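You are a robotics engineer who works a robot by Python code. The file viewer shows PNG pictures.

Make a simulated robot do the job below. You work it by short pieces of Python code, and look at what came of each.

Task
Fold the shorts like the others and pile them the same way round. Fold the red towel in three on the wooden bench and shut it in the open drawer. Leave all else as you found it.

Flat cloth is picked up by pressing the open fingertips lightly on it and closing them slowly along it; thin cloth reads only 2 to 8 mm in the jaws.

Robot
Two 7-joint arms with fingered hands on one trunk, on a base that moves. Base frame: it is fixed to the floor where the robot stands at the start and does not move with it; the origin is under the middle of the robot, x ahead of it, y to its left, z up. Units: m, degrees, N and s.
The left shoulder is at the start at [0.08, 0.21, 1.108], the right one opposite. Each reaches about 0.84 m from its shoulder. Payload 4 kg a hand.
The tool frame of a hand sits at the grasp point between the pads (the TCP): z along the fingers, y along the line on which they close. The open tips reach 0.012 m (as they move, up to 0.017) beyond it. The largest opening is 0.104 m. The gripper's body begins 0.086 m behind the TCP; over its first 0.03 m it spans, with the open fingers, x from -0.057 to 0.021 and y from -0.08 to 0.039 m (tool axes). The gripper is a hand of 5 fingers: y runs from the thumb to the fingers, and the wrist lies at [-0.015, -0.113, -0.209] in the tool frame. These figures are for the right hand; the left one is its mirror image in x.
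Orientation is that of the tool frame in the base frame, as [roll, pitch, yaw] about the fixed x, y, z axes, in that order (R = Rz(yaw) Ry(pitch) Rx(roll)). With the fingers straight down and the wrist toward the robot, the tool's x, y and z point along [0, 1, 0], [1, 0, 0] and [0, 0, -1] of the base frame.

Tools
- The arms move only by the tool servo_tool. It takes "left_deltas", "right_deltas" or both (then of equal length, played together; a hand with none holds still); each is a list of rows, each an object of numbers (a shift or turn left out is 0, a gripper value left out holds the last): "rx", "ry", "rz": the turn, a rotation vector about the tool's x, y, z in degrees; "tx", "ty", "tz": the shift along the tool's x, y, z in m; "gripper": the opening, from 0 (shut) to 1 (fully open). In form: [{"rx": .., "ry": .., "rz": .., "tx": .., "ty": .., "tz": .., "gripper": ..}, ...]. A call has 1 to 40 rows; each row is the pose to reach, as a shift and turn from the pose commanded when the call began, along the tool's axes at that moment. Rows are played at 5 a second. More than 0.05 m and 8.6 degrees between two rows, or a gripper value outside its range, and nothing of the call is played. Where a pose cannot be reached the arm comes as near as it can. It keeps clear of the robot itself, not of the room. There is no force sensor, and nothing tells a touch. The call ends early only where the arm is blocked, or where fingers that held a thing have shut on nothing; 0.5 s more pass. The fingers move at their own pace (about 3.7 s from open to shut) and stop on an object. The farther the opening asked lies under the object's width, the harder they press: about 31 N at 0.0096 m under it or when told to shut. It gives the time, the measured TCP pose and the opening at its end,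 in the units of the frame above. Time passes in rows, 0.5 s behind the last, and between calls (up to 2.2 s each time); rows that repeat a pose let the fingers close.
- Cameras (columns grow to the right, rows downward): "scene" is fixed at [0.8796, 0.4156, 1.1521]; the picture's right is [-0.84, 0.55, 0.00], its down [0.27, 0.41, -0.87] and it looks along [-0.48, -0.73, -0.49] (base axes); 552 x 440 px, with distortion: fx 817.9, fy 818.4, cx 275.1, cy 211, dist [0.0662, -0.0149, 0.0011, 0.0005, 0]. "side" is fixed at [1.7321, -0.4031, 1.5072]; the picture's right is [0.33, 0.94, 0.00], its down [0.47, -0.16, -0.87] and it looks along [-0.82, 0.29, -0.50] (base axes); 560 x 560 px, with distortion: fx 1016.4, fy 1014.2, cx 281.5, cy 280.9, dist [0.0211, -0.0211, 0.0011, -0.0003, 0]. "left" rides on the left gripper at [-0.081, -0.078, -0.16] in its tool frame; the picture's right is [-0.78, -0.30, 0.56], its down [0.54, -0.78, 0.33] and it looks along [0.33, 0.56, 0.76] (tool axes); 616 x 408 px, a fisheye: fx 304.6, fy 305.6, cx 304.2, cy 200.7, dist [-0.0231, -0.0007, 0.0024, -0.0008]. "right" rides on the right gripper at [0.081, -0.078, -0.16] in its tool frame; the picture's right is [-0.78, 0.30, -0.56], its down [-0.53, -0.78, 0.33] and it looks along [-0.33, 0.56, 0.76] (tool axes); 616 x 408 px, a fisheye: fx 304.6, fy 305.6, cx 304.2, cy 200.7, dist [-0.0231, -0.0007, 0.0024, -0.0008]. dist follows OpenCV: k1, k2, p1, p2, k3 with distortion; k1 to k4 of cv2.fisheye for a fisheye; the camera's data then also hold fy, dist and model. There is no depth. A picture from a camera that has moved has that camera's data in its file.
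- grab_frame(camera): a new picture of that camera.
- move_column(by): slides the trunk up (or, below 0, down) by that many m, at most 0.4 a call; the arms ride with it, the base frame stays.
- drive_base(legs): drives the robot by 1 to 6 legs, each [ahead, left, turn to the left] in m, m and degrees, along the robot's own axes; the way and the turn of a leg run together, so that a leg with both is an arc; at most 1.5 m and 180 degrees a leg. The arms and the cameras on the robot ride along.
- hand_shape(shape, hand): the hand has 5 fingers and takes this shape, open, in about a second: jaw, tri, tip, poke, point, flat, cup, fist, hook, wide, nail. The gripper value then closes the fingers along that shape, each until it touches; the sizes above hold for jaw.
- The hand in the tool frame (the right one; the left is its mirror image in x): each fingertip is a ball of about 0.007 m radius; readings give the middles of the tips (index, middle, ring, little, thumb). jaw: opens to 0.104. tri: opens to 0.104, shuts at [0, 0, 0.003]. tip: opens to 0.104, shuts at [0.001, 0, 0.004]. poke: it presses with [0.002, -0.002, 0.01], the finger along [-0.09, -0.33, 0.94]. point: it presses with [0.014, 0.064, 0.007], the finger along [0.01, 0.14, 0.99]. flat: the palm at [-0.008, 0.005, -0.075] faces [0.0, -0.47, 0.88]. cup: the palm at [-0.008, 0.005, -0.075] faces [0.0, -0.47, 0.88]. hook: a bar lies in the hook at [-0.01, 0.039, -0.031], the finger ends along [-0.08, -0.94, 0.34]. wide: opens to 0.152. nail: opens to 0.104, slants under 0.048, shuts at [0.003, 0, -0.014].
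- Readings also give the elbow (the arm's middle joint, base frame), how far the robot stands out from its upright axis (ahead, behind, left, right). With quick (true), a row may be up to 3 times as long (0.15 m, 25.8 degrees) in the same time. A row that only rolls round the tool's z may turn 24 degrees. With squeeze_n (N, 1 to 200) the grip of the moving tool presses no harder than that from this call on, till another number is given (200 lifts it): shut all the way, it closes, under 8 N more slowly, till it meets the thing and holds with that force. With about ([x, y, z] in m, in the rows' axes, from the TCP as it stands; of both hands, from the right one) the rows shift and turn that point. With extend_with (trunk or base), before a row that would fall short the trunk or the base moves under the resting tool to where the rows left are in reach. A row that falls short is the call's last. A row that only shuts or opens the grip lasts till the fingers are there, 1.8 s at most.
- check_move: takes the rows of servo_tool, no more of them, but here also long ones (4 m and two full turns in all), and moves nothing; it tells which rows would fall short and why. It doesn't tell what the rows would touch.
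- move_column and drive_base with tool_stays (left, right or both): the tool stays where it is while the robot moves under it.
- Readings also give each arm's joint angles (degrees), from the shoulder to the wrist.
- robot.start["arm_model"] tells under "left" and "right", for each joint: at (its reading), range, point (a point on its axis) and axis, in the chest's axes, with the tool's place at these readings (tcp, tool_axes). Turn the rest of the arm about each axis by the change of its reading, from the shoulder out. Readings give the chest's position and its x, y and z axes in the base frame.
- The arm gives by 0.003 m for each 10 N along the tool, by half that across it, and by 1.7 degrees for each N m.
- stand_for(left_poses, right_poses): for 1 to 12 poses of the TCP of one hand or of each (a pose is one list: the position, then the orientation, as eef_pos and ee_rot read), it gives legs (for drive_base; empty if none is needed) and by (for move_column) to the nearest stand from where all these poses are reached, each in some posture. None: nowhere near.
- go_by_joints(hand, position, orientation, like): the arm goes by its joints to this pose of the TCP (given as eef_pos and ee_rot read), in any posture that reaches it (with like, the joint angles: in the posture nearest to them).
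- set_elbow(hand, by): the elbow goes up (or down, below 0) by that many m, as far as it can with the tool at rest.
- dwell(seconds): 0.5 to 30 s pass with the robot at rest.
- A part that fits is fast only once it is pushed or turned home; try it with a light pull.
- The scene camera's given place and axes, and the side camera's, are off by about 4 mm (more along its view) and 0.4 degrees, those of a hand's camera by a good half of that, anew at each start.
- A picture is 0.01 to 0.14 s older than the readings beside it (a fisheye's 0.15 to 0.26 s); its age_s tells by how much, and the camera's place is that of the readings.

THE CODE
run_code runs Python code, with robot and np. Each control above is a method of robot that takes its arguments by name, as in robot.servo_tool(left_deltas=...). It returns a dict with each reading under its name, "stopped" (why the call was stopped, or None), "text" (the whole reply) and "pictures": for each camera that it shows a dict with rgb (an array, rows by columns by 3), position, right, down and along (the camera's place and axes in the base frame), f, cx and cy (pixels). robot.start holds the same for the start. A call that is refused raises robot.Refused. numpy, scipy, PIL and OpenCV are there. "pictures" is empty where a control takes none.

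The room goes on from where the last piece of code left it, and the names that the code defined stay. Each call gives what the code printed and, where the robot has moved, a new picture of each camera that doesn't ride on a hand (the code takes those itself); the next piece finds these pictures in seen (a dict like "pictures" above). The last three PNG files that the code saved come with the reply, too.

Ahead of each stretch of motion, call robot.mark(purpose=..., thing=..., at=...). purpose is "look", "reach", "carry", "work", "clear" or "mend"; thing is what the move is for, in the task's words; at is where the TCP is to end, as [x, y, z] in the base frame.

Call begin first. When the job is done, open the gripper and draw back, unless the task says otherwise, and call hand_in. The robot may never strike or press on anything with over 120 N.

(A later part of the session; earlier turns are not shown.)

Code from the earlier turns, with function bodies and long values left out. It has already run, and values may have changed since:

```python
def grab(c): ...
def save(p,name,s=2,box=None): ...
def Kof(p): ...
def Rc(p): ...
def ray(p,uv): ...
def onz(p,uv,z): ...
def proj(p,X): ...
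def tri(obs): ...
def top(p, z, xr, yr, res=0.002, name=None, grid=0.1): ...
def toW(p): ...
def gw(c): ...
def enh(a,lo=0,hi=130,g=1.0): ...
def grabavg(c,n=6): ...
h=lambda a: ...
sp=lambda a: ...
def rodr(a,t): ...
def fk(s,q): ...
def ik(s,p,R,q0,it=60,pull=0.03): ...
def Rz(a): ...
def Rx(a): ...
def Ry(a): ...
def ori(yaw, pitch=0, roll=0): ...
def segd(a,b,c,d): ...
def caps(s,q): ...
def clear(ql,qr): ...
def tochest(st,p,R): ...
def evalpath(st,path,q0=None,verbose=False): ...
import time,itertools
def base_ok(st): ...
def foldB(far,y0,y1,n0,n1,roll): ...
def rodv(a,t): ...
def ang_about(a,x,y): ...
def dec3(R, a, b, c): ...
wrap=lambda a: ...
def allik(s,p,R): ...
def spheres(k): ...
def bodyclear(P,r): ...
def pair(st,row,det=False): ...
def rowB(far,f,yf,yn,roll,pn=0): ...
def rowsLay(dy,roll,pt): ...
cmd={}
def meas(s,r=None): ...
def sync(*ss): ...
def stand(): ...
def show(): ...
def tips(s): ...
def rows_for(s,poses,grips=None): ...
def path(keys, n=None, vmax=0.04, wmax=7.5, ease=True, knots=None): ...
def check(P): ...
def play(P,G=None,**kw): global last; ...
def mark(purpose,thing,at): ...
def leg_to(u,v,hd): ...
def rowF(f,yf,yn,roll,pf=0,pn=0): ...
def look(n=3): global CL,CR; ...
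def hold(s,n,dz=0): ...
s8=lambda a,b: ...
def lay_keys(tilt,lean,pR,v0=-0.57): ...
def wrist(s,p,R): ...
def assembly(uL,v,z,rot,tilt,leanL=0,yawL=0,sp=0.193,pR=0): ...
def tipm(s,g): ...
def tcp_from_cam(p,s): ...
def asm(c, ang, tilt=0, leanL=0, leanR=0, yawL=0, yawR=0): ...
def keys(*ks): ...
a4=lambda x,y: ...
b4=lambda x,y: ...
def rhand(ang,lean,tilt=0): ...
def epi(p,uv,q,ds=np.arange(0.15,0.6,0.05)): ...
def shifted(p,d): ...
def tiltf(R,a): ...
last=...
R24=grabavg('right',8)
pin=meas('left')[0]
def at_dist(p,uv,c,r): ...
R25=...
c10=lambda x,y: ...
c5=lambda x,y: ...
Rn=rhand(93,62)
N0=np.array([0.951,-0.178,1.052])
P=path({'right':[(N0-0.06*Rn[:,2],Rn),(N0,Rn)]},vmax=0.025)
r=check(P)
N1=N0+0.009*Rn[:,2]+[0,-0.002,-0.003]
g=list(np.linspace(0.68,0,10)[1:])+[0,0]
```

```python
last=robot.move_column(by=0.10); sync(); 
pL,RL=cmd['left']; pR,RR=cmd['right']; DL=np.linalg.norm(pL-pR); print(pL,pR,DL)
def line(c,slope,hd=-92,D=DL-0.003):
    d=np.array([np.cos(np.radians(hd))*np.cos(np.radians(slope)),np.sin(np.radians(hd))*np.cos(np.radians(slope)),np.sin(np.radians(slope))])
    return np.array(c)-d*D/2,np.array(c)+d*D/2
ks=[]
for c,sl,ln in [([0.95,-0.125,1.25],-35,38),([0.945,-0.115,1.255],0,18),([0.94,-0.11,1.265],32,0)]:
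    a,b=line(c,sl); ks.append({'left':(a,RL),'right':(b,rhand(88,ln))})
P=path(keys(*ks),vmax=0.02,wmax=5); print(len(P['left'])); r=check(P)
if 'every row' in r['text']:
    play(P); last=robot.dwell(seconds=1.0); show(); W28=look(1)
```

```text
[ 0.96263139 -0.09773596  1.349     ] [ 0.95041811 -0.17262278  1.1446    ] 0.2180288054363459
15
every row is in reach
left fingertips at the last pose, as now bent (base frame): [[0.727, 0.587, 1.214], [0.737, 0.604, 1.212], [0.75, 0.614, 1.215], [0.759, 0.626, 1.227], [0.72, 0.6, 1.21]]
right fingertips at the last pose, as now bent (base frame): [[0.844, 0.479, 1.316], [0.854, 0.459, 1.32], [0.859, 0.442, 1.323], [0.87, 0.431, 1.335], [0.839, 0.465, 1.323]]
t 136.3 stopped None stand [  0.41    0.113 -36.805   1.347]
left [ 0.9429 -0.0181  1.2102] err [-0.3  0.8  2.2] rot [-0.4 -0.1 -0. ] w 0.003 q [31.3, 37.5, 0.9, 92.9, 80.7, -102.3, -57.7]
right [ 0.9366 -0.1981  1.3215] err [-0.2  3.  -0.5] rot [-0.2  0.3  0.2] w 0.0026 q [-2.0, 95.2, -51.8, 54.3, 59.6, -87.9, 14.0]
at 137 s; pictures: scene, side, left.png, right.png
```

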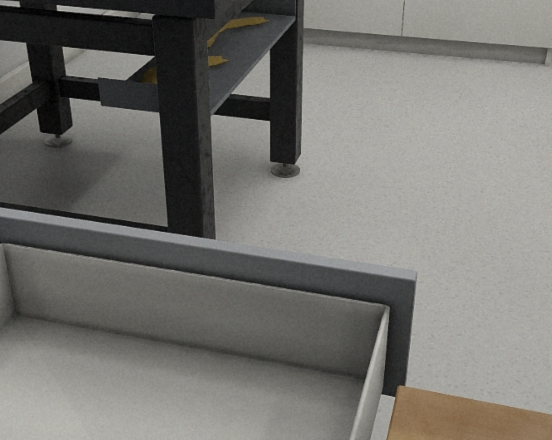

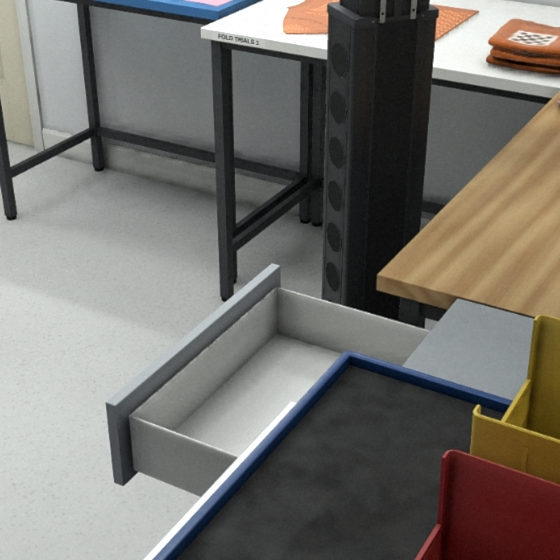

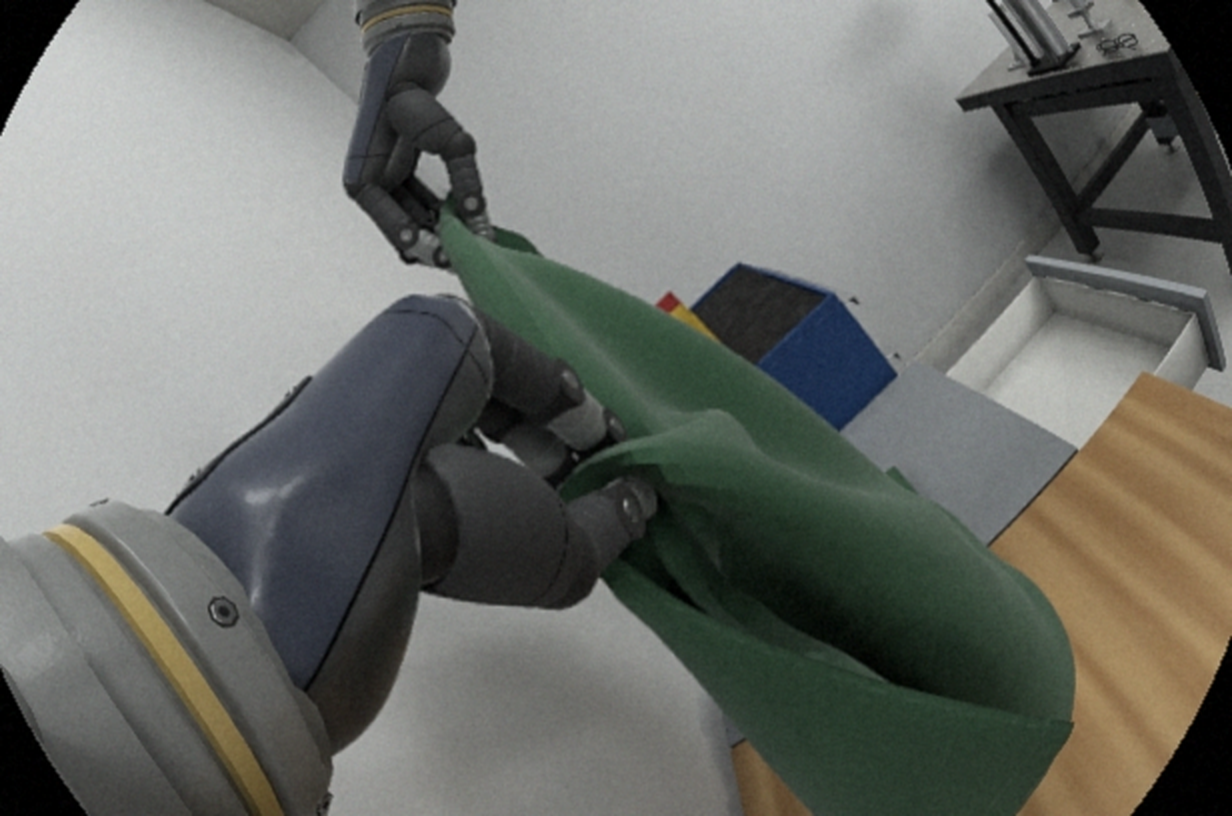

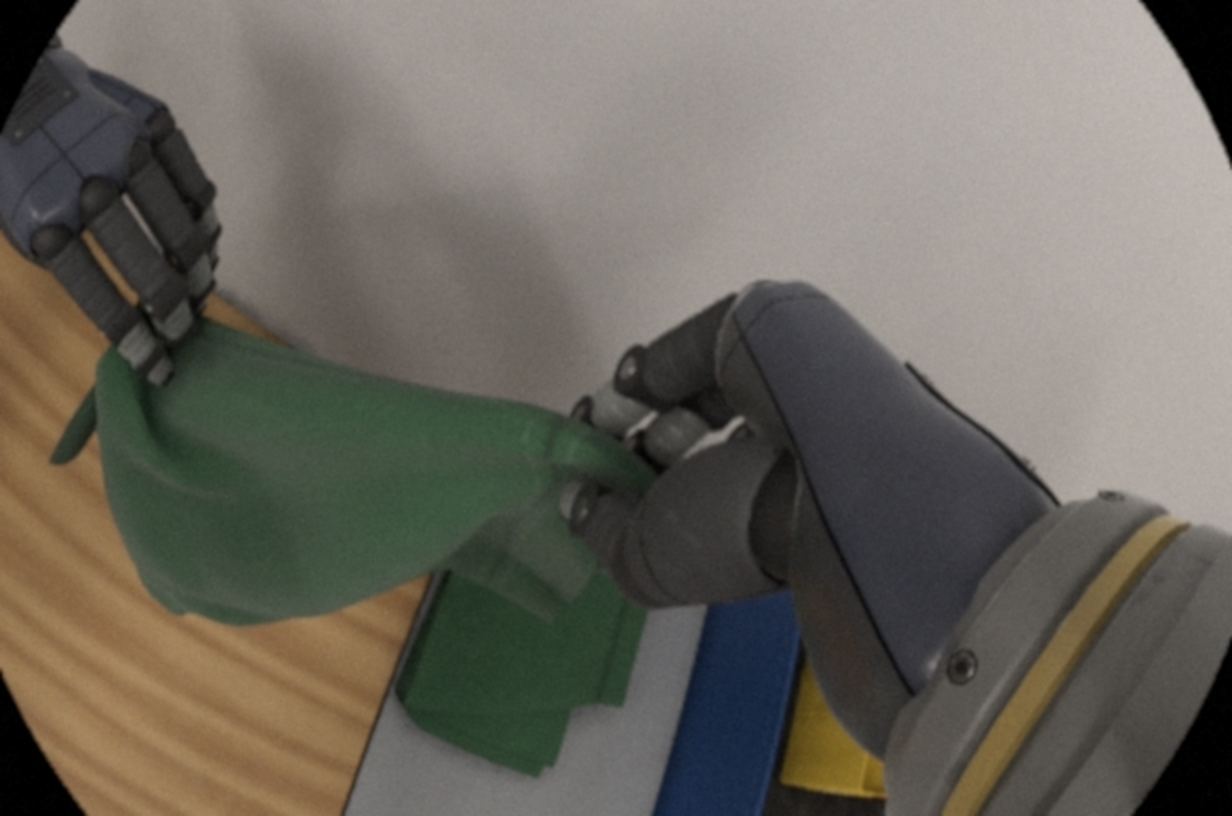

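```python
pL,RL=cmd['left']; pR,RR=cmd['right']
mark('mend','the shorts',[0.93,0.14,1.27])
kl=[(pL+[0,-0.012,-0.002],RL),(pL+[0,-0.02,-0.008],RL),(pL+[-0.005,0.05,0.035],RL),([0.9,0.14,1.27],tiltf(Rz(35)@RL,0))]
kr=[(pR,RR),(pR+[0,0,0.003],RR),(pR+[-0.005,0.0,0.025],rhand(88,-5)),(pR+[-0.02,0.0,0.05],rhand(92,-15))]
P=path({'left':kl,'right':kr},knots=[0,2,6,10,16],n=17); n=len(P['left']); r=check(P)
if 'every row' in r['text']:
    play(P,{'left':list(np.clip((np.arange(n)-1)*0.1,0,0.9))}); show(); W29=look(1)
```

```text
every row is in reach
left fingertips at the last pose, as now bent (base frame): [[0.6, 0.684, 1.276], [0.599, 0.703, 1.275], [0.603, 0.719, 1.277], [0.603, 0.734, 1.289], [0.586, 0.69, 1.272]]
right fingertips at the last pose, as now bent (base frame): [[0.83, 0.466, 1.364], [0.839, 0.447, 1.371], [0.844, 0.431, 1.38], [0.854, 0.424, 1.395], [0.823, 0.452, 1.373]]
t 141.1 stopped None stand [  0.41    0.113 -36.805   1.347]
left [0.9006 0.1413 1.2708] err [0.6 1.3 0.8] rot [-0.   0.  -0.4] w 0.0941 q [64.2, 32.1, 0.8, 125.7, 85.8, -104.7, -29.5]
right [ 0.9169 -0.2     1.3723] err [0.1 1.1 0.3] rot [-0.2  0.2  0. ] w 0.0023 q [-3.5, 102.8, -55.5, 56.6, 56.3, -93.7, 8.6]
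at 142 s; pictures: scene, side, left.png, right.png
```

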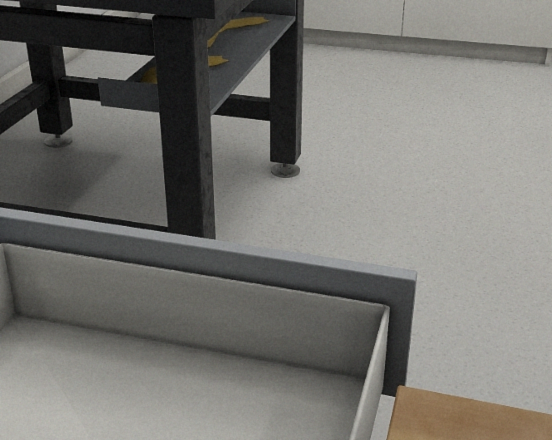

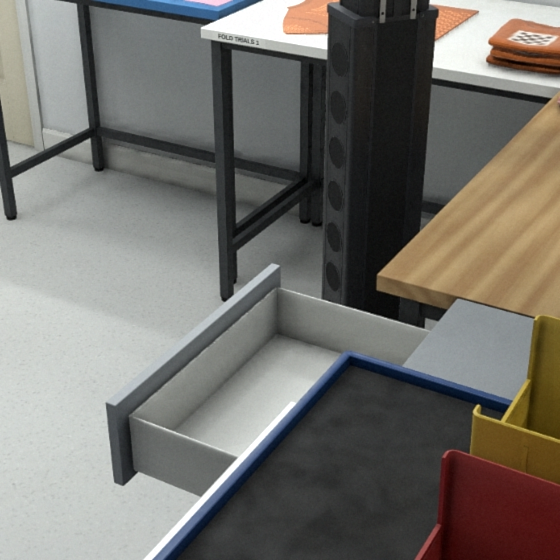

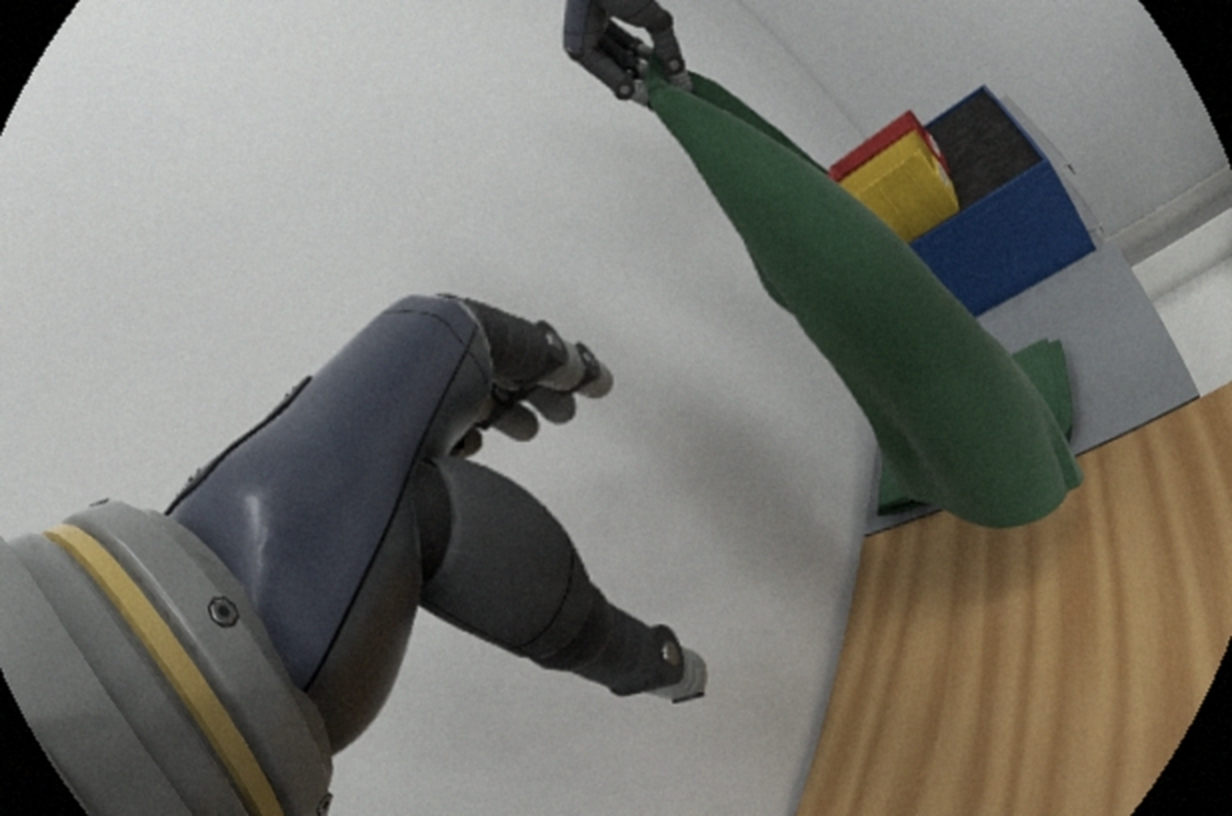

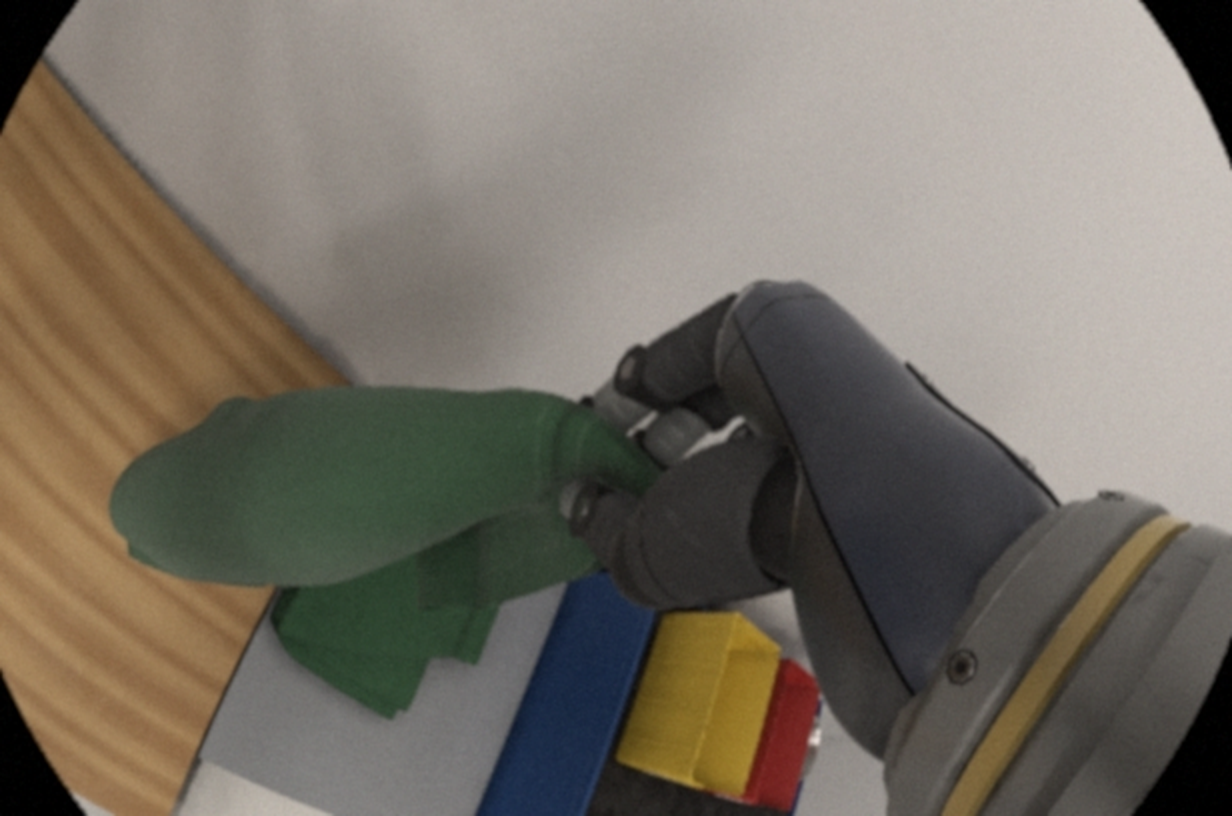

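```python
lg=leg_to(0.23,-0.04,5); print(lg)
last=robot.drive_base(legs=[lg]); sync(); show()
pR,RR=cmd['right']
# right hand: b = direction of the band in plan
def rband(bdir,down):  # fingers along the band, 'down' degrees below level
    return rhand(bdir+180,-(90-down))
print(np.degrees(np.arctan2(-RR[1,0],-RR[0,0])))
K={'right':[([0.78,0.0,1.38],rband(5,70)),([0.71,-0.08,1.38],rband(62,55))],
   'left':[([0.66,0.28,1.27],Ry(0)@tiltf(ori(-32),25)),([0.76,0.2,1.27],rhand(62,-70))]}
print(K['left'][1][1].round(2))
P=path(K,vmax=0.025,wmax=5); print(len(P['left'])); r=check(P)
print(pair(stand(),{s:P[s][-1] for s in P},True))
```

```text
[-0.1336, -0.201, 41.81]
t 147.4 stopped None stand [ 0.231 -0.041  4.521  1.347]
left [0.5772 0.3059 1.2714] err [0. 0. 0.] rot [0. 0. 0.] w 0.0941 q [64.2, 32.2, 0.9, 125.7, 85.8, -104.7, -29.4]
right [0.8148 0.0602 1.3729] err [0. 0. 0.] rot [0. 0. 0.] w 0.002 q [-3.5, 102.8, -55.5, 56.7, 56.3, -93.7, 8.7]
-46.800000000000004
[[ 0.16  0.88 -0.44]
 [ 0.3  -0.47 -0.83]
 [-0.94 -0.   -0.34]]
28
every row is in reach
left fingertips at the last pose, as now bent (base frame): [[0.498, 0.656, 1.274], [0.497, 0.661, 1.258], [0.495, 0.669, 1.244], [0.486, 0.689, 1.236], [0.391, 0.634, 1.269]]
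right fingertips at the last pose, as now bent (base frame): [[0.575, 0.397, 1.369], [0.58, 0.414, 1.383], [0.582, 0.427, 1.395], [0.579, 0.431, 1.414], [0.589, 0.401, 1.378]]
(np.float64(0.068), np.float64(0.289), np.float64(0.529), np.float64(0.484), array([ 41.,  69., -43.,  49., 117., -96.,   3.]), array([  36.,  106.,  -67.,   65.,  144.,  -98., -110.]))
at 148 s; pictures: scene, side
```

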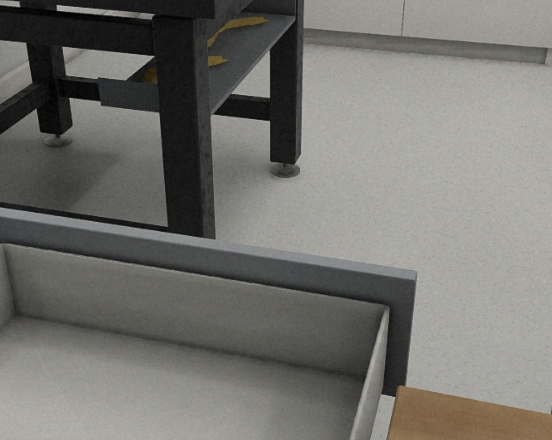

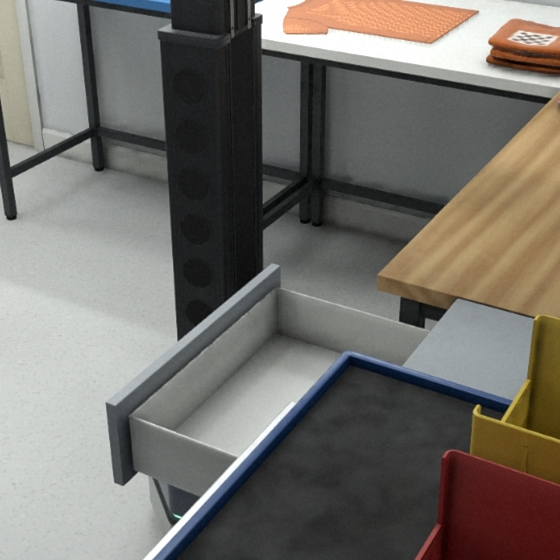

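```python
mark('reach','the shorts',[0.76,0.03,1.24])
play(P); last=robot.dwell(seconds=1.5); show(); W30=look(1)
```

```text
t 156.3 stopped None stand [ 0.231 -0.041  4.525  1.348]
left [0.7609 0.1999 1.2697] err [ 0.9 -0.1 -0.3] rot [-0.2  0.1 -0.2] w 0.0941 q [32.8, 63.7, -19.5, 50.9, 97.8, -105.4, 6.7]
right [ 0.711  -0.0802  1.3796] err [ 1.  -0.2 -0.4] rot [ 0.1 -0.   0.1] w 0.0013 q [27.4, 92.9, -42.9, 66.7, 122.0, -109.6, -98.0]
at 157 s; pictures: scene, side, left.png, right.png
```

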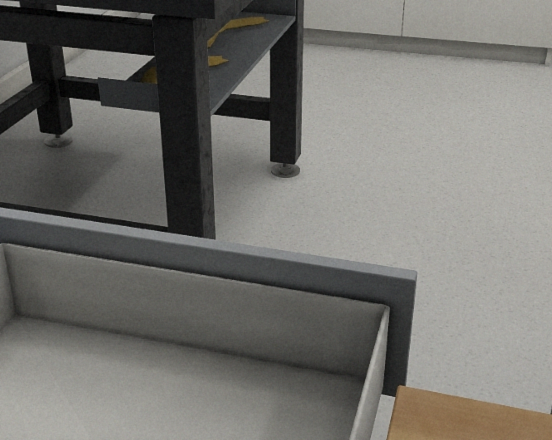

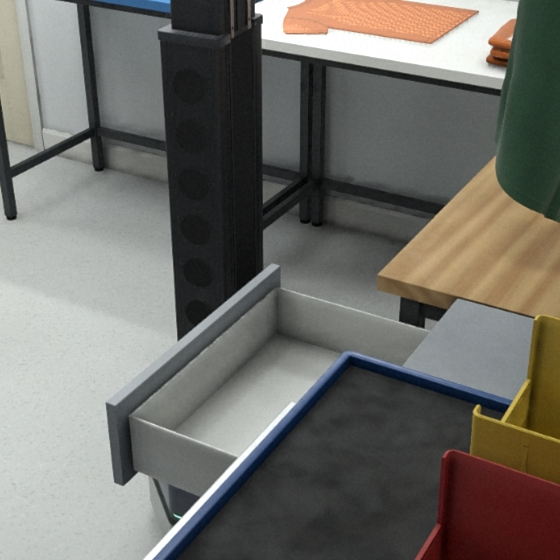

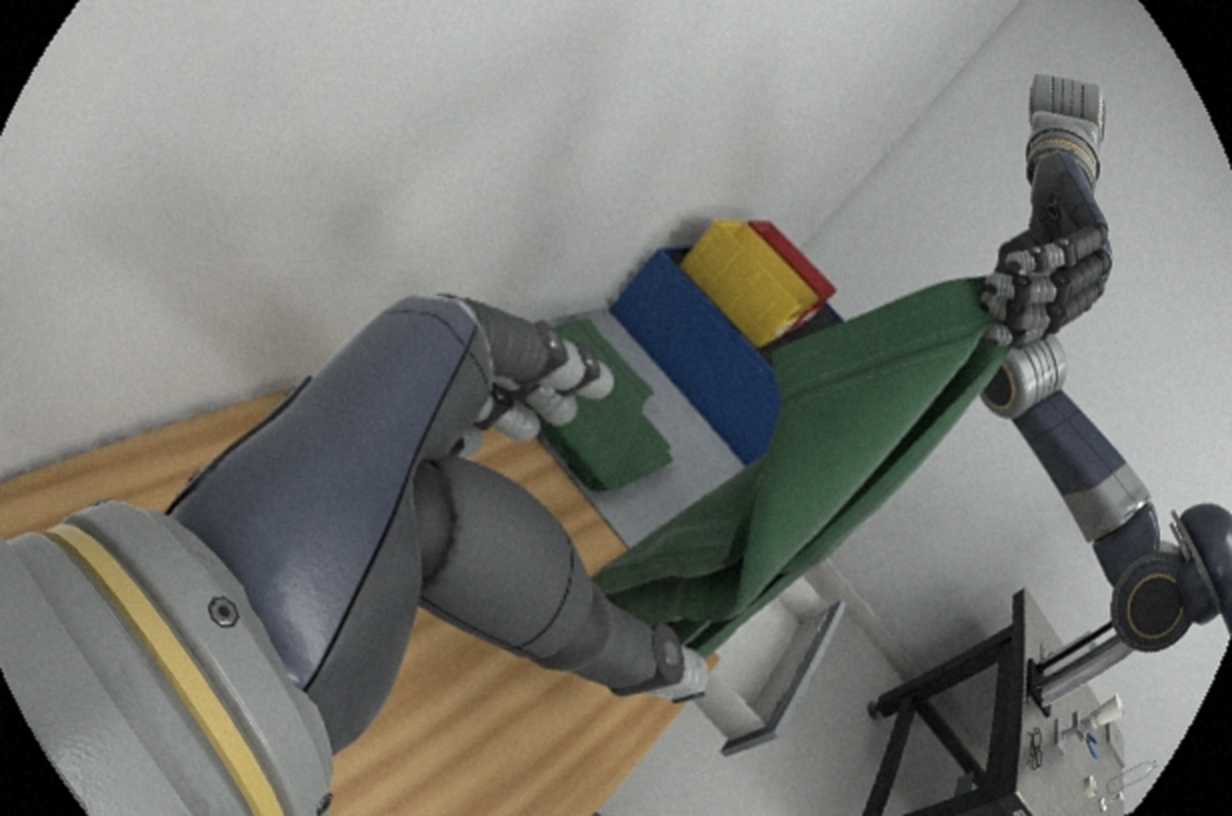

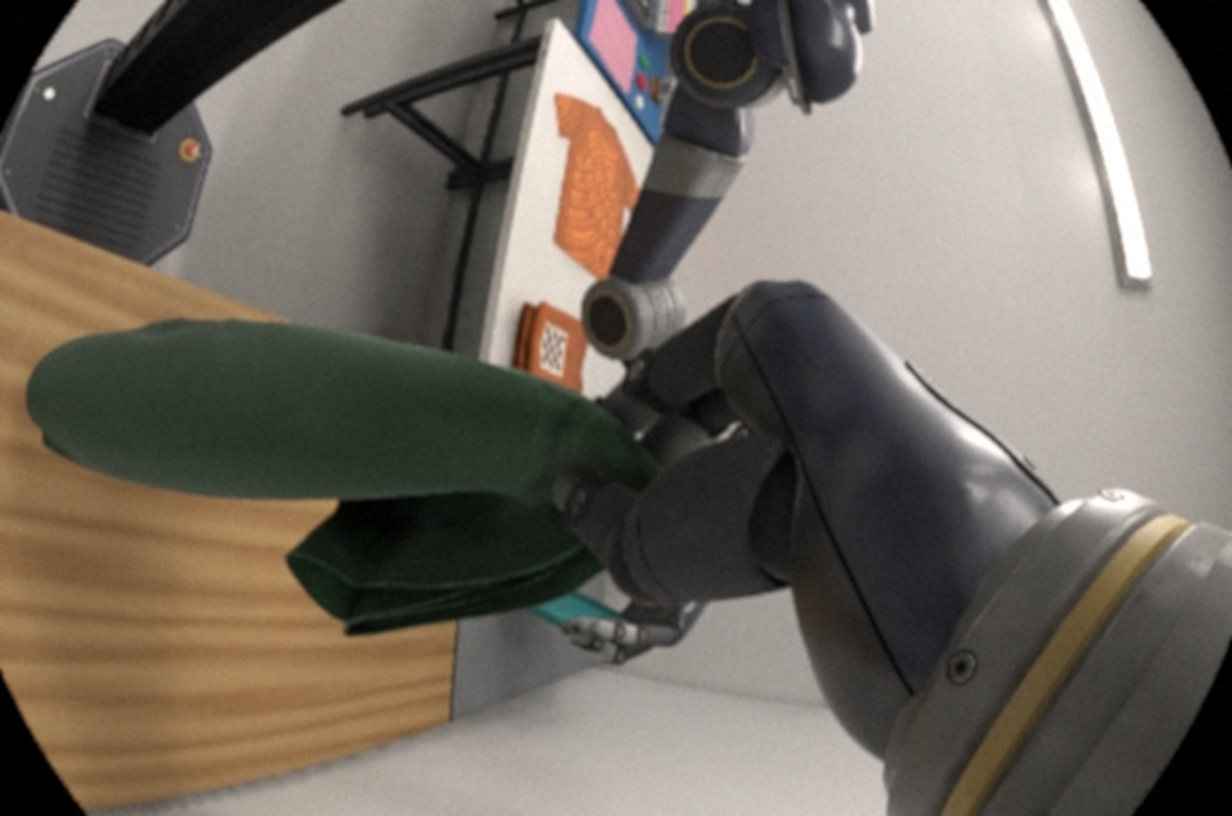

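```python
L30=grabavg('left',4); R30=grabavg('right',4)
save(enh(L30['rgb'],5,100),'a.png',6,(340,110,540,320)); save(enh(R30['rgb'],0,70,0.7),'b.png',7,(130,210,330,330))
print(L30['position'],R30['position'])
for a in [(776,349),(779,400),(757,462)]:
    X,uv=epi(L30,h(a),R30,np.arange(0.3,0.56,0.04)); print(a,(uv*2).round().tolist())
```

```text
[0.74916896 0.34542212 1.3994    ] [ 0.70656302 -0.2558904   1.4655    ]
(776, 349) [[562.0, 609.0], [507.0, 616.0], [445.0, 624.0], [375.0, 630.0], [298.0, 635.0], [217.0, 637.0], [134.0, 637.0]]
(779, 400) [[548.0, 573.0], [492.0, 573.0], [430.0, 571.0], [361.0, 568.0], [287.0, 563.0], [210.0, 555.0], [133.0, 545.0]]
(757, 462) [[527.0, 542.0], [471.0, 536.0], [411.0, 527.0], [347.0, 518.0], [280.0, 506.0], [213.0, 493.0], [146.0, 478.0]]
at 160 s; pictures: a.png, b.png
```

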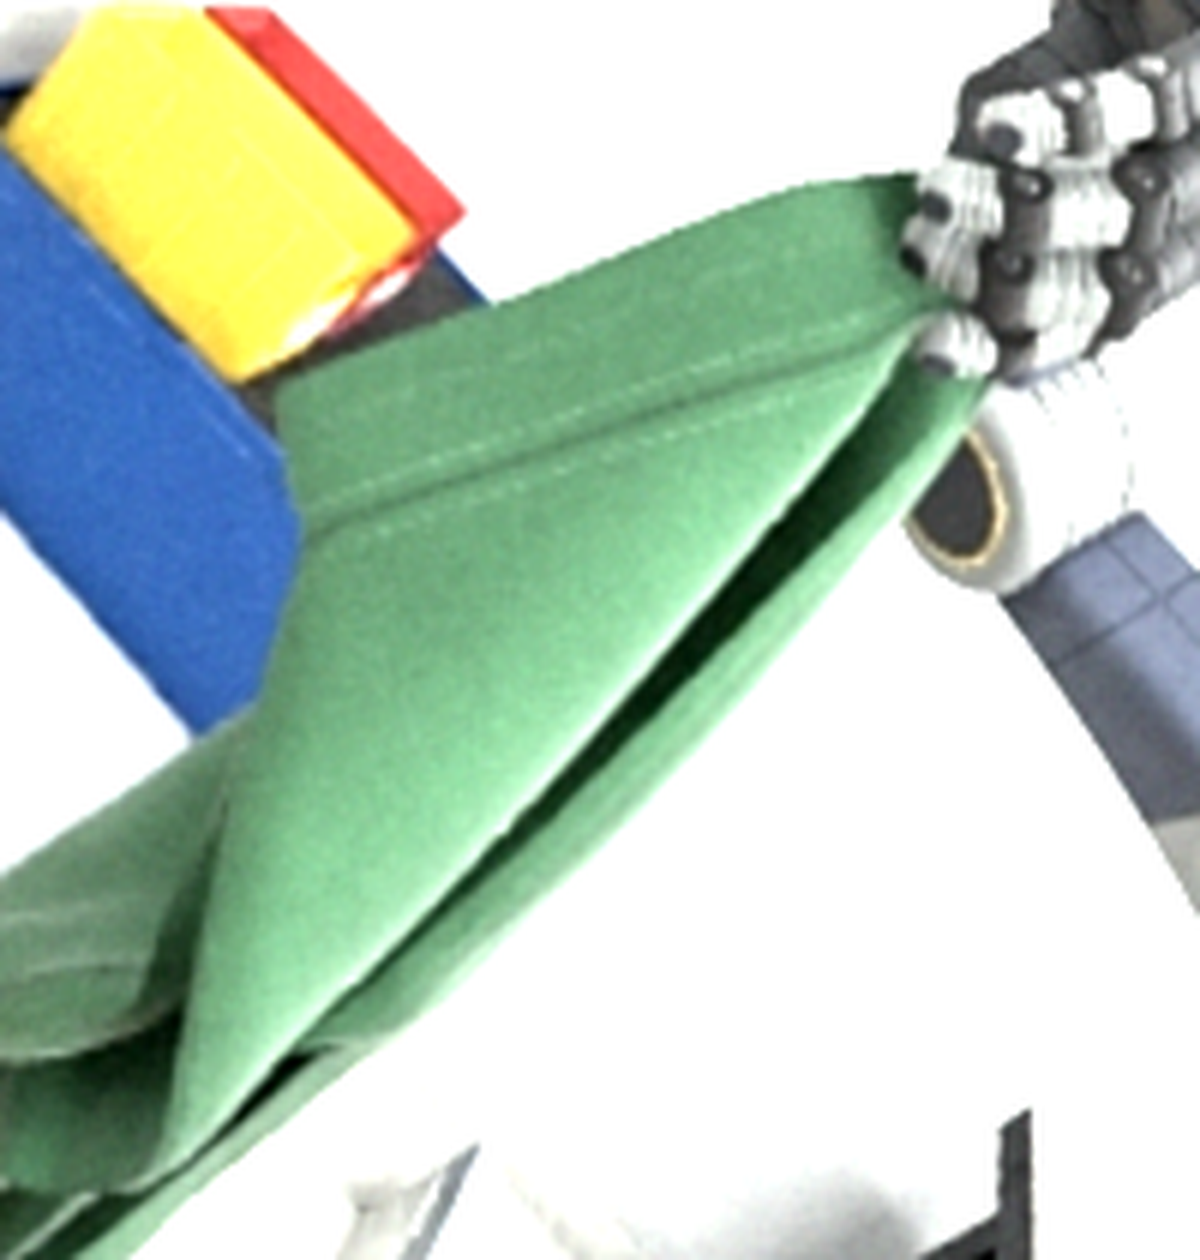

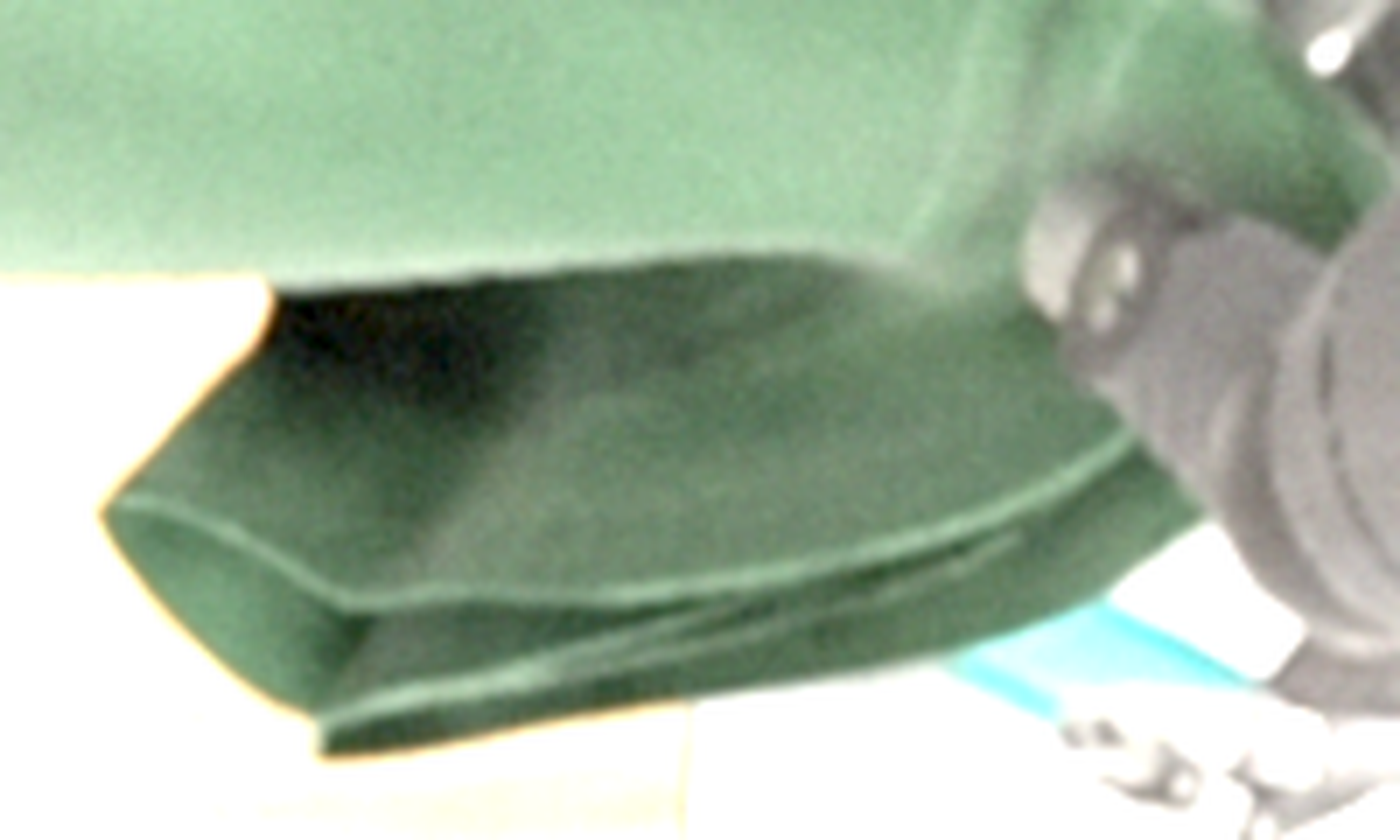

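```python
b7=lambda x,y:(130+x/7-.43,210+y/7-.43); a6=lambda x,y:(340+x/6-.42,110+y/6-.42)
C1,e=tri([(L30,a6(277,385)),(R30,b7(322,750))]); print(C1,e)
pin=meas('right')[0]; print(pin,C1-pin,np.linalg.norm(C1-pin))
for a in [(302,535),(820,182),(185,1100)]:
    X,uv=epi(L30,a6(*a),R30,np.arange(0.38,0.52,0.02)); print(a); print(np.c_[X.round(3),((uv-[130,210])*7).round(),np.linalg.norm(X-C1,axis=1).round(3),np.linalg.norm(X-pin,axis=1).round(3)])
d=ray(R30,b7(103,512))[0]
for t in np.arange(0.26,0.36,0.02):
    X=R30['position']+t*d; print(X.round(3),((proj(L30,X)[0]-[340,110])*6).round(),np.linalg.norm(X-pin).round(3))
```

```text
[ 0.7893 -0.0568  1.247 ] [0.0005, 0.0005]
[ 0.71098252 -0.08018654  1.3796    ] [ 0.07831748  0.02338654 -0.1326    ] 0.15576687143200546
(302, 535)
[[ 7.590e-01 -4.000e-03  1.249e+00  5.980e+02  5.340e+02  6.100e-02
   1.590e-01]
 [ 7.590e-01 -2.200e-02  1.241e+00  4.800e+02  5.290e+02  4.600e-02
   1.580e-01]
 [ 7.600e-01 -4.000e-02  1.233e+00  3.570e+02  5.240e+02  3.600e-02
   1.590e-01]
 [ 7.600e-01 -5.900e-02  1.226e+00  2.290e+02  5.160e+02  3.600e-02
   1.630e-01]
 [ 7.610e-01 -7.700e-02  1.218e+00  9.800e+01  5.060e+02  4.600e-02
   1.690e-01]
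 [ 7.610e-01 -9.500e-02  1.210e+00 -3.700e+01  4.940e+02  6.000e-02
   1.780e-01]
 [ 7.620e-01 -1.140e-01  1.202e+00 -1.730e+02  4.800e+02  7.800e-02
   1.880e-01]
 [ 7.620e-01 -1.320e-01  1.194e+00 -3.100e+02  4.640e+02  9.600e-02
   1.990e-01]]
(820, 182)
[[ 7.380e-01 -3.400e-02  1.375e+00  1.284e+03  5.620e+02  1.400e-01
   5.400e-02]
 [ 7.370e-01 -5.400e-02  1.374e+00  1.199e+03  5.680e+02  1.370e-01
   3.800e-02]
 [ 7.370e-01 -7.400e-02  1.372e+00  1.099e+03  5.750e+02  1.370e-01
   2.800e-02]
 [ 7.360e-01 -9.300e-02  1.371e+00  9.810e+02  5.820e+02  1.400e-01
   3.000e-02]
 [ 7.350e-01 -1.130e-01  1.370e+00  8.410e+02  5.890e+02  1.450e-01
   4.200e-02]
 [ 7.350e-01 -1.330e-01  1.368e+00  6.730e+02  5.940e+02  1.530e-01
   5.900e-02]
 [ 7.340e-01 -1.530e-01  1.367e+00  4.720e+02  5.960e+02  1.640e-01
   7.800e-02]
 [ 7.340e-01 -1.730e-01  1.366e+00  2.310e+02  5.930e+02  1.750e-01
   9.700e-02]]
(185, 1100)
[[ 6.860e-01  4.800e-02  1.172e+00  5.220e+02  7.900e+01  1.650e-01
   2.460e-01]
 [ 6.830e-01  3.200e-02  1.160e+00  4.270e+02  4.600e+01  1.640e-01
   2.490e-01]
 [ 6.800e-01  1.700e-02  1.148e+00  3.320e+02  1.200e+01  1.650e-01
   2.530e-01]
 [ 6.770e-01  1.000e-03  1.136e+00  2.370e+02 -2.200e+01  1.690e-01
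   2.590e-01]
 [ 6.730e-01 -1.500e-02  1.124e+00  1.430e+02 -5.700e+01  1.750e-01
   2.670e-01]
 [ 6.700e-01 -3.000e-02  1.112e+00  4.900e+01 -9.200e+01  1.820e-01
   2.760e-01]
 [ 6.670e-01 -4.600e-02  1.100e+00 -4.300e+01 -1.280e+02  1.920e-01
   2.860e-01]
 [ 6.630e-01 -6.200e-02  1.088e+00 -1.330e+02 -1.630e+02  2.030e-01
   2.960e-01]]
[ 0.752 -0.106  1.258] [461. 431.] 0.131
[ 0.756 -0.094  1.242] [398. 470.] 0.145
[ 0.759 -0.083  1.226] [333. 510.] 0.161
[ 0.763 -0.071  1.21 ] [267. 551.] 0.177
[ 0.766 -0.06   1.194] [200. 592.] 0.194
at 160 s; pictures: none, as the robot has not moved
```

```python
pR,RR=cmd['right']
for rot in (70,60,50):
    Rt=Rz(rot); pR2=np.array([0.69,-0.11,1.38])
    b=(C1-pin)/np.linalg.norm(C1-pin); nrm=np.array([0.29,0.9,0.33]); nrm-=b*(b@nrm); nrm/=np.linalg.norm(nrm); c=np.cross(b,nrm); c*=np.sign(-c[0])
    G=pR2+Rt@(C1-pin-0.033*b+0.028*c); zL=Rt@(c*0.5-b*0.866); yL=-Rt@nrm; xL=np.cross(yL,zL); RLg=np.c_[xL,yL,zL]
    print(G.round(3),RLg.round(2))
    P=path({'right':[(pR2,Rt@RR)],'left':[(G-0.09*zL,RLg)]},vmax=0.025,wmax=5); r=check(P)
    print(pair(stand(),{'left':(G,RLg),'right':P['right'][-1]},True))
    if 'every row' in r['text']: break
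```

```text
[ 0.675 -0.063  1.264] [[-0.56  0.75 -0.36]
 [-0.28 -0.58 -0.77]
 [-0.78 -0.33  0.53]]
right hand would fall short: row 6, 7, 8, 9, 10, 11, 12, 13, 14, 15, 16, 17 (row 6: the arm would meet the robot's body; short by 0.002 m and 3.0 degrees; no clear posture reaches the last pose from here; it does with the base 0.212 m ahead and -0.212 to the left; with extend_with the robot looks for a place from which the rows are in reach)
left fingertips at the last pose, as now bent (base frame): [[0.585, 0.471, 1.205], [0.581, 0.461, 1.192], [0.576, 0.454, 1.177], [0.565, 0.459, 1.158], [0.481, 0.463, 1.235]]
right fingertips at the last pose, as now bent (base frame): [[0.594, 0.351, 1.371], [0.584, 0.365, 1.384], [0.571, 0.369, 1.395], [0.566, 0.368, 1.414], [0.599, 0.365, 1.377]]
(-1, 'right')
[ 0.684 -0.061  1.264] [[-0.6   0.63 -0.49]
 [-0.18 -0.7  -0.69]
 [-0.78 -0.33  0.53]]
right hand would fall short: row 7, 8, 9, 10, 11, 12, 13, 14, 15 (row 7: the arm would meet the robot's body; short by 0.004 m and 7.0 degrees; no clear posture reaches the last pose from here; it does with the base 0.212 m ahead and -0.212 to the left; with extend_with the robot looks for a place from which the rows are in reach)
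left fingertips at the last pose, as now bent (base frame): [[0.603, 0.471, 1.205], [0.597, 0.462, 1.192], [0.591, 0.456, 1.178], [0.581, 0.463, 1.158], [0.498, 0.481, 1.236]]
right fingertips at the last pose, as now bent (base frame): [[0.591, 0.352, 1.371], [0.583, 0.367, 1.384], [0.572, 0.373, 1.395], [0.566, 0.373, 1.414], [0.599, 0.365, 1.377]]
(-1, 'right')
[ 0.692 -0.061  1.264] [[-0.62  0.5  -0.6 ]
 [-0.07 -0.8  -0.6 ]
 [-0.78 -0.33  0.53]]
right hand would fall short: row 7, 8, 9, 10, 11, 12, 13, 14 (row 7: the arm would meet the robot's body; short by 0.003 m and 5.0 degrees; no clear posture reaches the last pose from here; it does with the base 0.141 m ahead and -0.141 to the left; it does with the tool turned by [22.0, -11.0, -17.0] degrees about the base axes; with extend_with the robot looks for a place from which the rows are in reach)
left fingertips at the last pose, as now bent (base frame): [[0.62, 0.468, 1.205], [0.613, 0.46, 1.192], [0.607, 0.456, 1.178], [0.598, 0.464, 1.158], [0.519, 0.496, 1.236]]
right fingertips at the last pose, as now bent (base frame): [[0.588, 0.352, 1.371], [0.583, 0.369, 1.384], [0.573, 0.377, 1.395], [0.567, 0.378, 1.414], [0.598, 0.364, 1.377]]
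(-1, 'right')
at 160 s; pictures: scene, side
```

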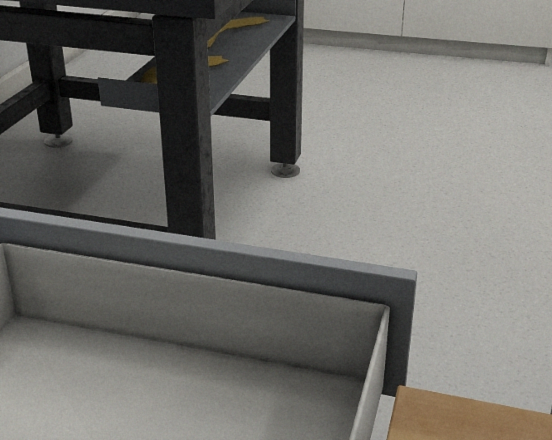

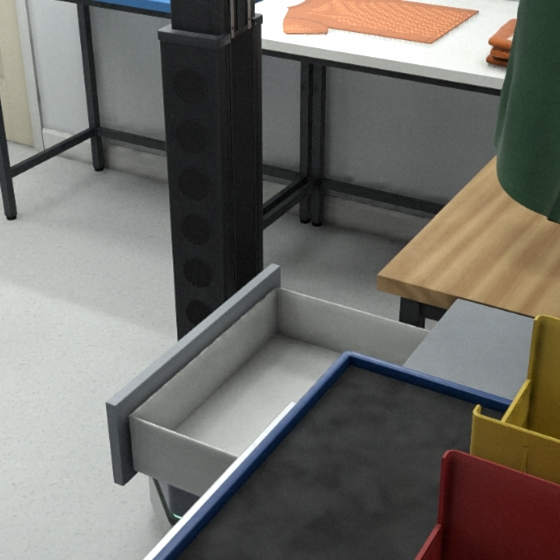

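```python
pR,RR=cmd['right']
def plan_rot(rot,pR2,back=0.11):
    Rt=Rz(rot); G=pR2+Rt@(C1-pin-0.033*b+0.028*c); zL=Rt@(c*0.5-b*0.866); yL=-Rt@nrm; xL=np.cross(yL,zL); RLg=np.c_[xL,yL,zL]
    return G,RLg,Rt@RR
for rot in (-175,-190,-205):
  for pR2 in ([0.78,-0.05,1.38],[0.74,-0.12,1.38],[0.8,-0.15,1.38]):
    G,RLg,R2_=plan_rot(rot,np.array(pR2))
    print(rot,pR2,G.round(2),RLg[:,2].round(2),pair(stand(),{'left':(G,RLg),'right':(np.array(pR2),R2_)},True))
```

```text
-175 [0.78, -0.05, 1.38] [ 0.74 -0.08  1.26] [ 0.85 -0.    0.53] (np.float64(0.053), np.float64(0.111), np.float64(0.481), np.float64(0.559), array([ -91.,   51.,   65.,   66., -148.,  -66., -140.]), array([ -54.,  105.,   65.,   36., -129., -102.,   15.]))
-175 [0.74, -0.12, 1.38] [ 0.7  -0.15  1.26] [ 0.85 -0.    0.53] (np.float64(0.047), np.float64(0.082), np.float64(0.519), np.float64(0.49), array([ -91.,   53.,   55.,   53., -145.,  -80., -141.]), array([ -55.,   92.,   41.,   63., -110., -103.,   -7.]))
-175 [0.8, -0.15, 1.38] [ 0.76 -0.18  1.26] [ 0.85 -0.    0.53] (np.float64(0.043), np.float64(0.056), np.float64(0.571), np.float64(0.52), array([ -75.,   63.,   49.,   29., -146.,  -85., -135.]), array([ -42.,   94.,   37.,   52., -100., -102.,   -5.]))
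-190 [0.78, -0.05, 1.38] [ 0.74 -0.07  1.26] [ 0.82 -0.22  0.53] (-1, 'right')
-190 [0.74, -0.12, 1.38] [ 0.7  -0.14  1.26] [ 0.82 -0.22  0.53] (np.float64(0.046), np.float64(0.077), np.float64(0.453), np.float64(0.525), array([ -95.,   37.,   45.,   75., -125.,  -65., -150.]), array([ -56.,  105.,   66.,   51., -137., -103.,   14.]))
-190 [0.8, -0.15, 1.38] [ 0.76 -0.17  1.26] [ 0.82 -0.22  0.53] (np.float64(0.058), np.float64(0.114), np.float64(0.505), np.float64(0.557), array([ -88.,   51.,   55.,   58., -143.,  -59., -138.]), array([ -44.,  110.,   78.,   37., -143., -100.,   20.]))
-205 [0.78, -0.05, 1.38] [ 0.73 -0.06  1.26] [ 0.73 -0.43  0.53] (-1, 'right')
-205 [0.74, -0.12, 1.38] [ 0.69 -0.13  1.26] [ 0.73 -0.43  0.53] (np.float64(0.013), np.float64(0.105), np.float64(0.392), np.float64(0.556), array([ -98.,   24.,   44.,   91., -109.,  -49., -156.]), array([ -48.,  115.,   93.,   37., -160., -112.,   36.]))
-205 [0.8, -0.15, 1.38] [ 0.75 -0.16  1.26] [ 0.73 -0.43  0.53] (-1, 'right')
at 160 s; pictures: none, as the robot has not moved
```

```python
res=[]; st=stand()
for rot in (-160,-175,-190,-205):
  for lean in (-20,0):
    R2_=rhand(152+rot+90,lean)
    for pR2 in itertools.product((0.68,0.75,0.82),(-0.2,-0.1,0.0),(1.38,)):
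      pR2=np.array(pR2)
      for lam in (25,45):
        for side in (1,-1):
          Rt=Rz(rot); G=pR2+Rt@(C1-pin-0.033*b+0.028*c); zL=Rt@(c*np.cos(np.radians(lam))-b*np.sin(np.radians(lam))); yL=-side*Rt@nrm; RLg=np.c_[np.cross(yL,zL),yL,zL]
          for dz in (0,0.08):
            res.append((pair((st[0],st[1],st[2],st[3]+dz),{'left':(G,RLg),'right':(pR2,R2_)}),rot,lean,pR2[:2],lam,side,dz))
for side in (1,-1):
    for r_ in sorted([x for x in res if x[5]==side],key=lambda x:-x[0])[:8]: print(r_)
```

```text
(np.float64(0.09030979174622587), -190, -20, array([ 0.82, -0.2 ]), 45, 1, 0.08)
(np.float64(0.08807452788673037), -190, 0, array([ 0.82, -0.2 ]), 45, 1, 0.08)
(np.float64(0.08735770951084071), -205, 0, array([ 0.82, -0.2 ]), 45, 1, 0.08)
(np.float64(0.08552674165790632), -205, -20, array([ 0.82, -0.2 ]), 25, 1, 0.08)
(np.float64(0.08552674165790632), -205, -20, array([ 0.82, -0.2 ]), 45, 1, 0.08)
(np.float64(0.08010237550699463), -175, 0, array([ 0.82, -0.1 ]), 45, 1, 0.08)
(np.float64(0.07942716999830329), -205, 0, array([ 0.82, -0.2 ]), 25, 1, 0.08)
(np.float64(0.07604522538989034), -175, -20, array([ 0.82, -0.1 ]), 45, 1, 0.08)
(np.float64(0.09578049054649171), -160, -20, array([ 0.82, -0.2 ]), 45, -1, 0.08)
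(np.float64(0.09210334346259645), -175, -20, array([ 0.82, -0.2 ]), 45, -1, 0.08)
(np.float64(0.09170786894512674), -190, -20, array([ 0.82, -0.2 ]), 45, -1, 0.08)
(np.float64(0.09139883864589843), -160, -20, array([ 0.82, -0.2 ]), 45, -1, 0)
(np.float64(0.09029581387342546), -175, -20, array([ 0.82, -0.2 ]), 45, -1, 0)
(np.float64(0.08936921797372718), -190, 0, array([ 0.82, -0.2 ]), 45, -1, 0.08)
(np.float64(0.08936921797372716), -175, 0, array([ 0.82, -0.2 ]), 45, -1, 0.08)
(np.float64(0.08936921797372699), -160, 0, array([ 0.82, -0.2 ]), 45, -1, 0.08)
at 160 s; pictures: none, as the robot has not moved
```

```python
show()
print(stand())
CL,CR=look(3)
save(gw('side'),'side.png',1.5)
```

```text
t 156.3 stopped None stand [ 0.231 -0.041  4.525  1.348]
left [0.7609 0.1999 1.2697] err [ 0.9 -0.1 -0.3] rot [-0.2  0.1 -0.2] w 0.0941 q [32.8, 63.7, -19.5, 50.9, 97.8, -105.4, 6.7]
right [ 0.711  -0.0802  1.3796] err [ 1.  -0.2 -0.4] rot [ 0.1 -0.   0.1] w 0.0013 q [27.4, 92.9, -42.9, 66.7, 122.0, -109.6, -98.0]
(np.float64(0.231397164334334), np.float64(-0.04062317488859313), np.float64(4.525425803672341), np.float64(1.3476999999999997))
at 160 s; pictures: left.png, right.png, side.png
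```

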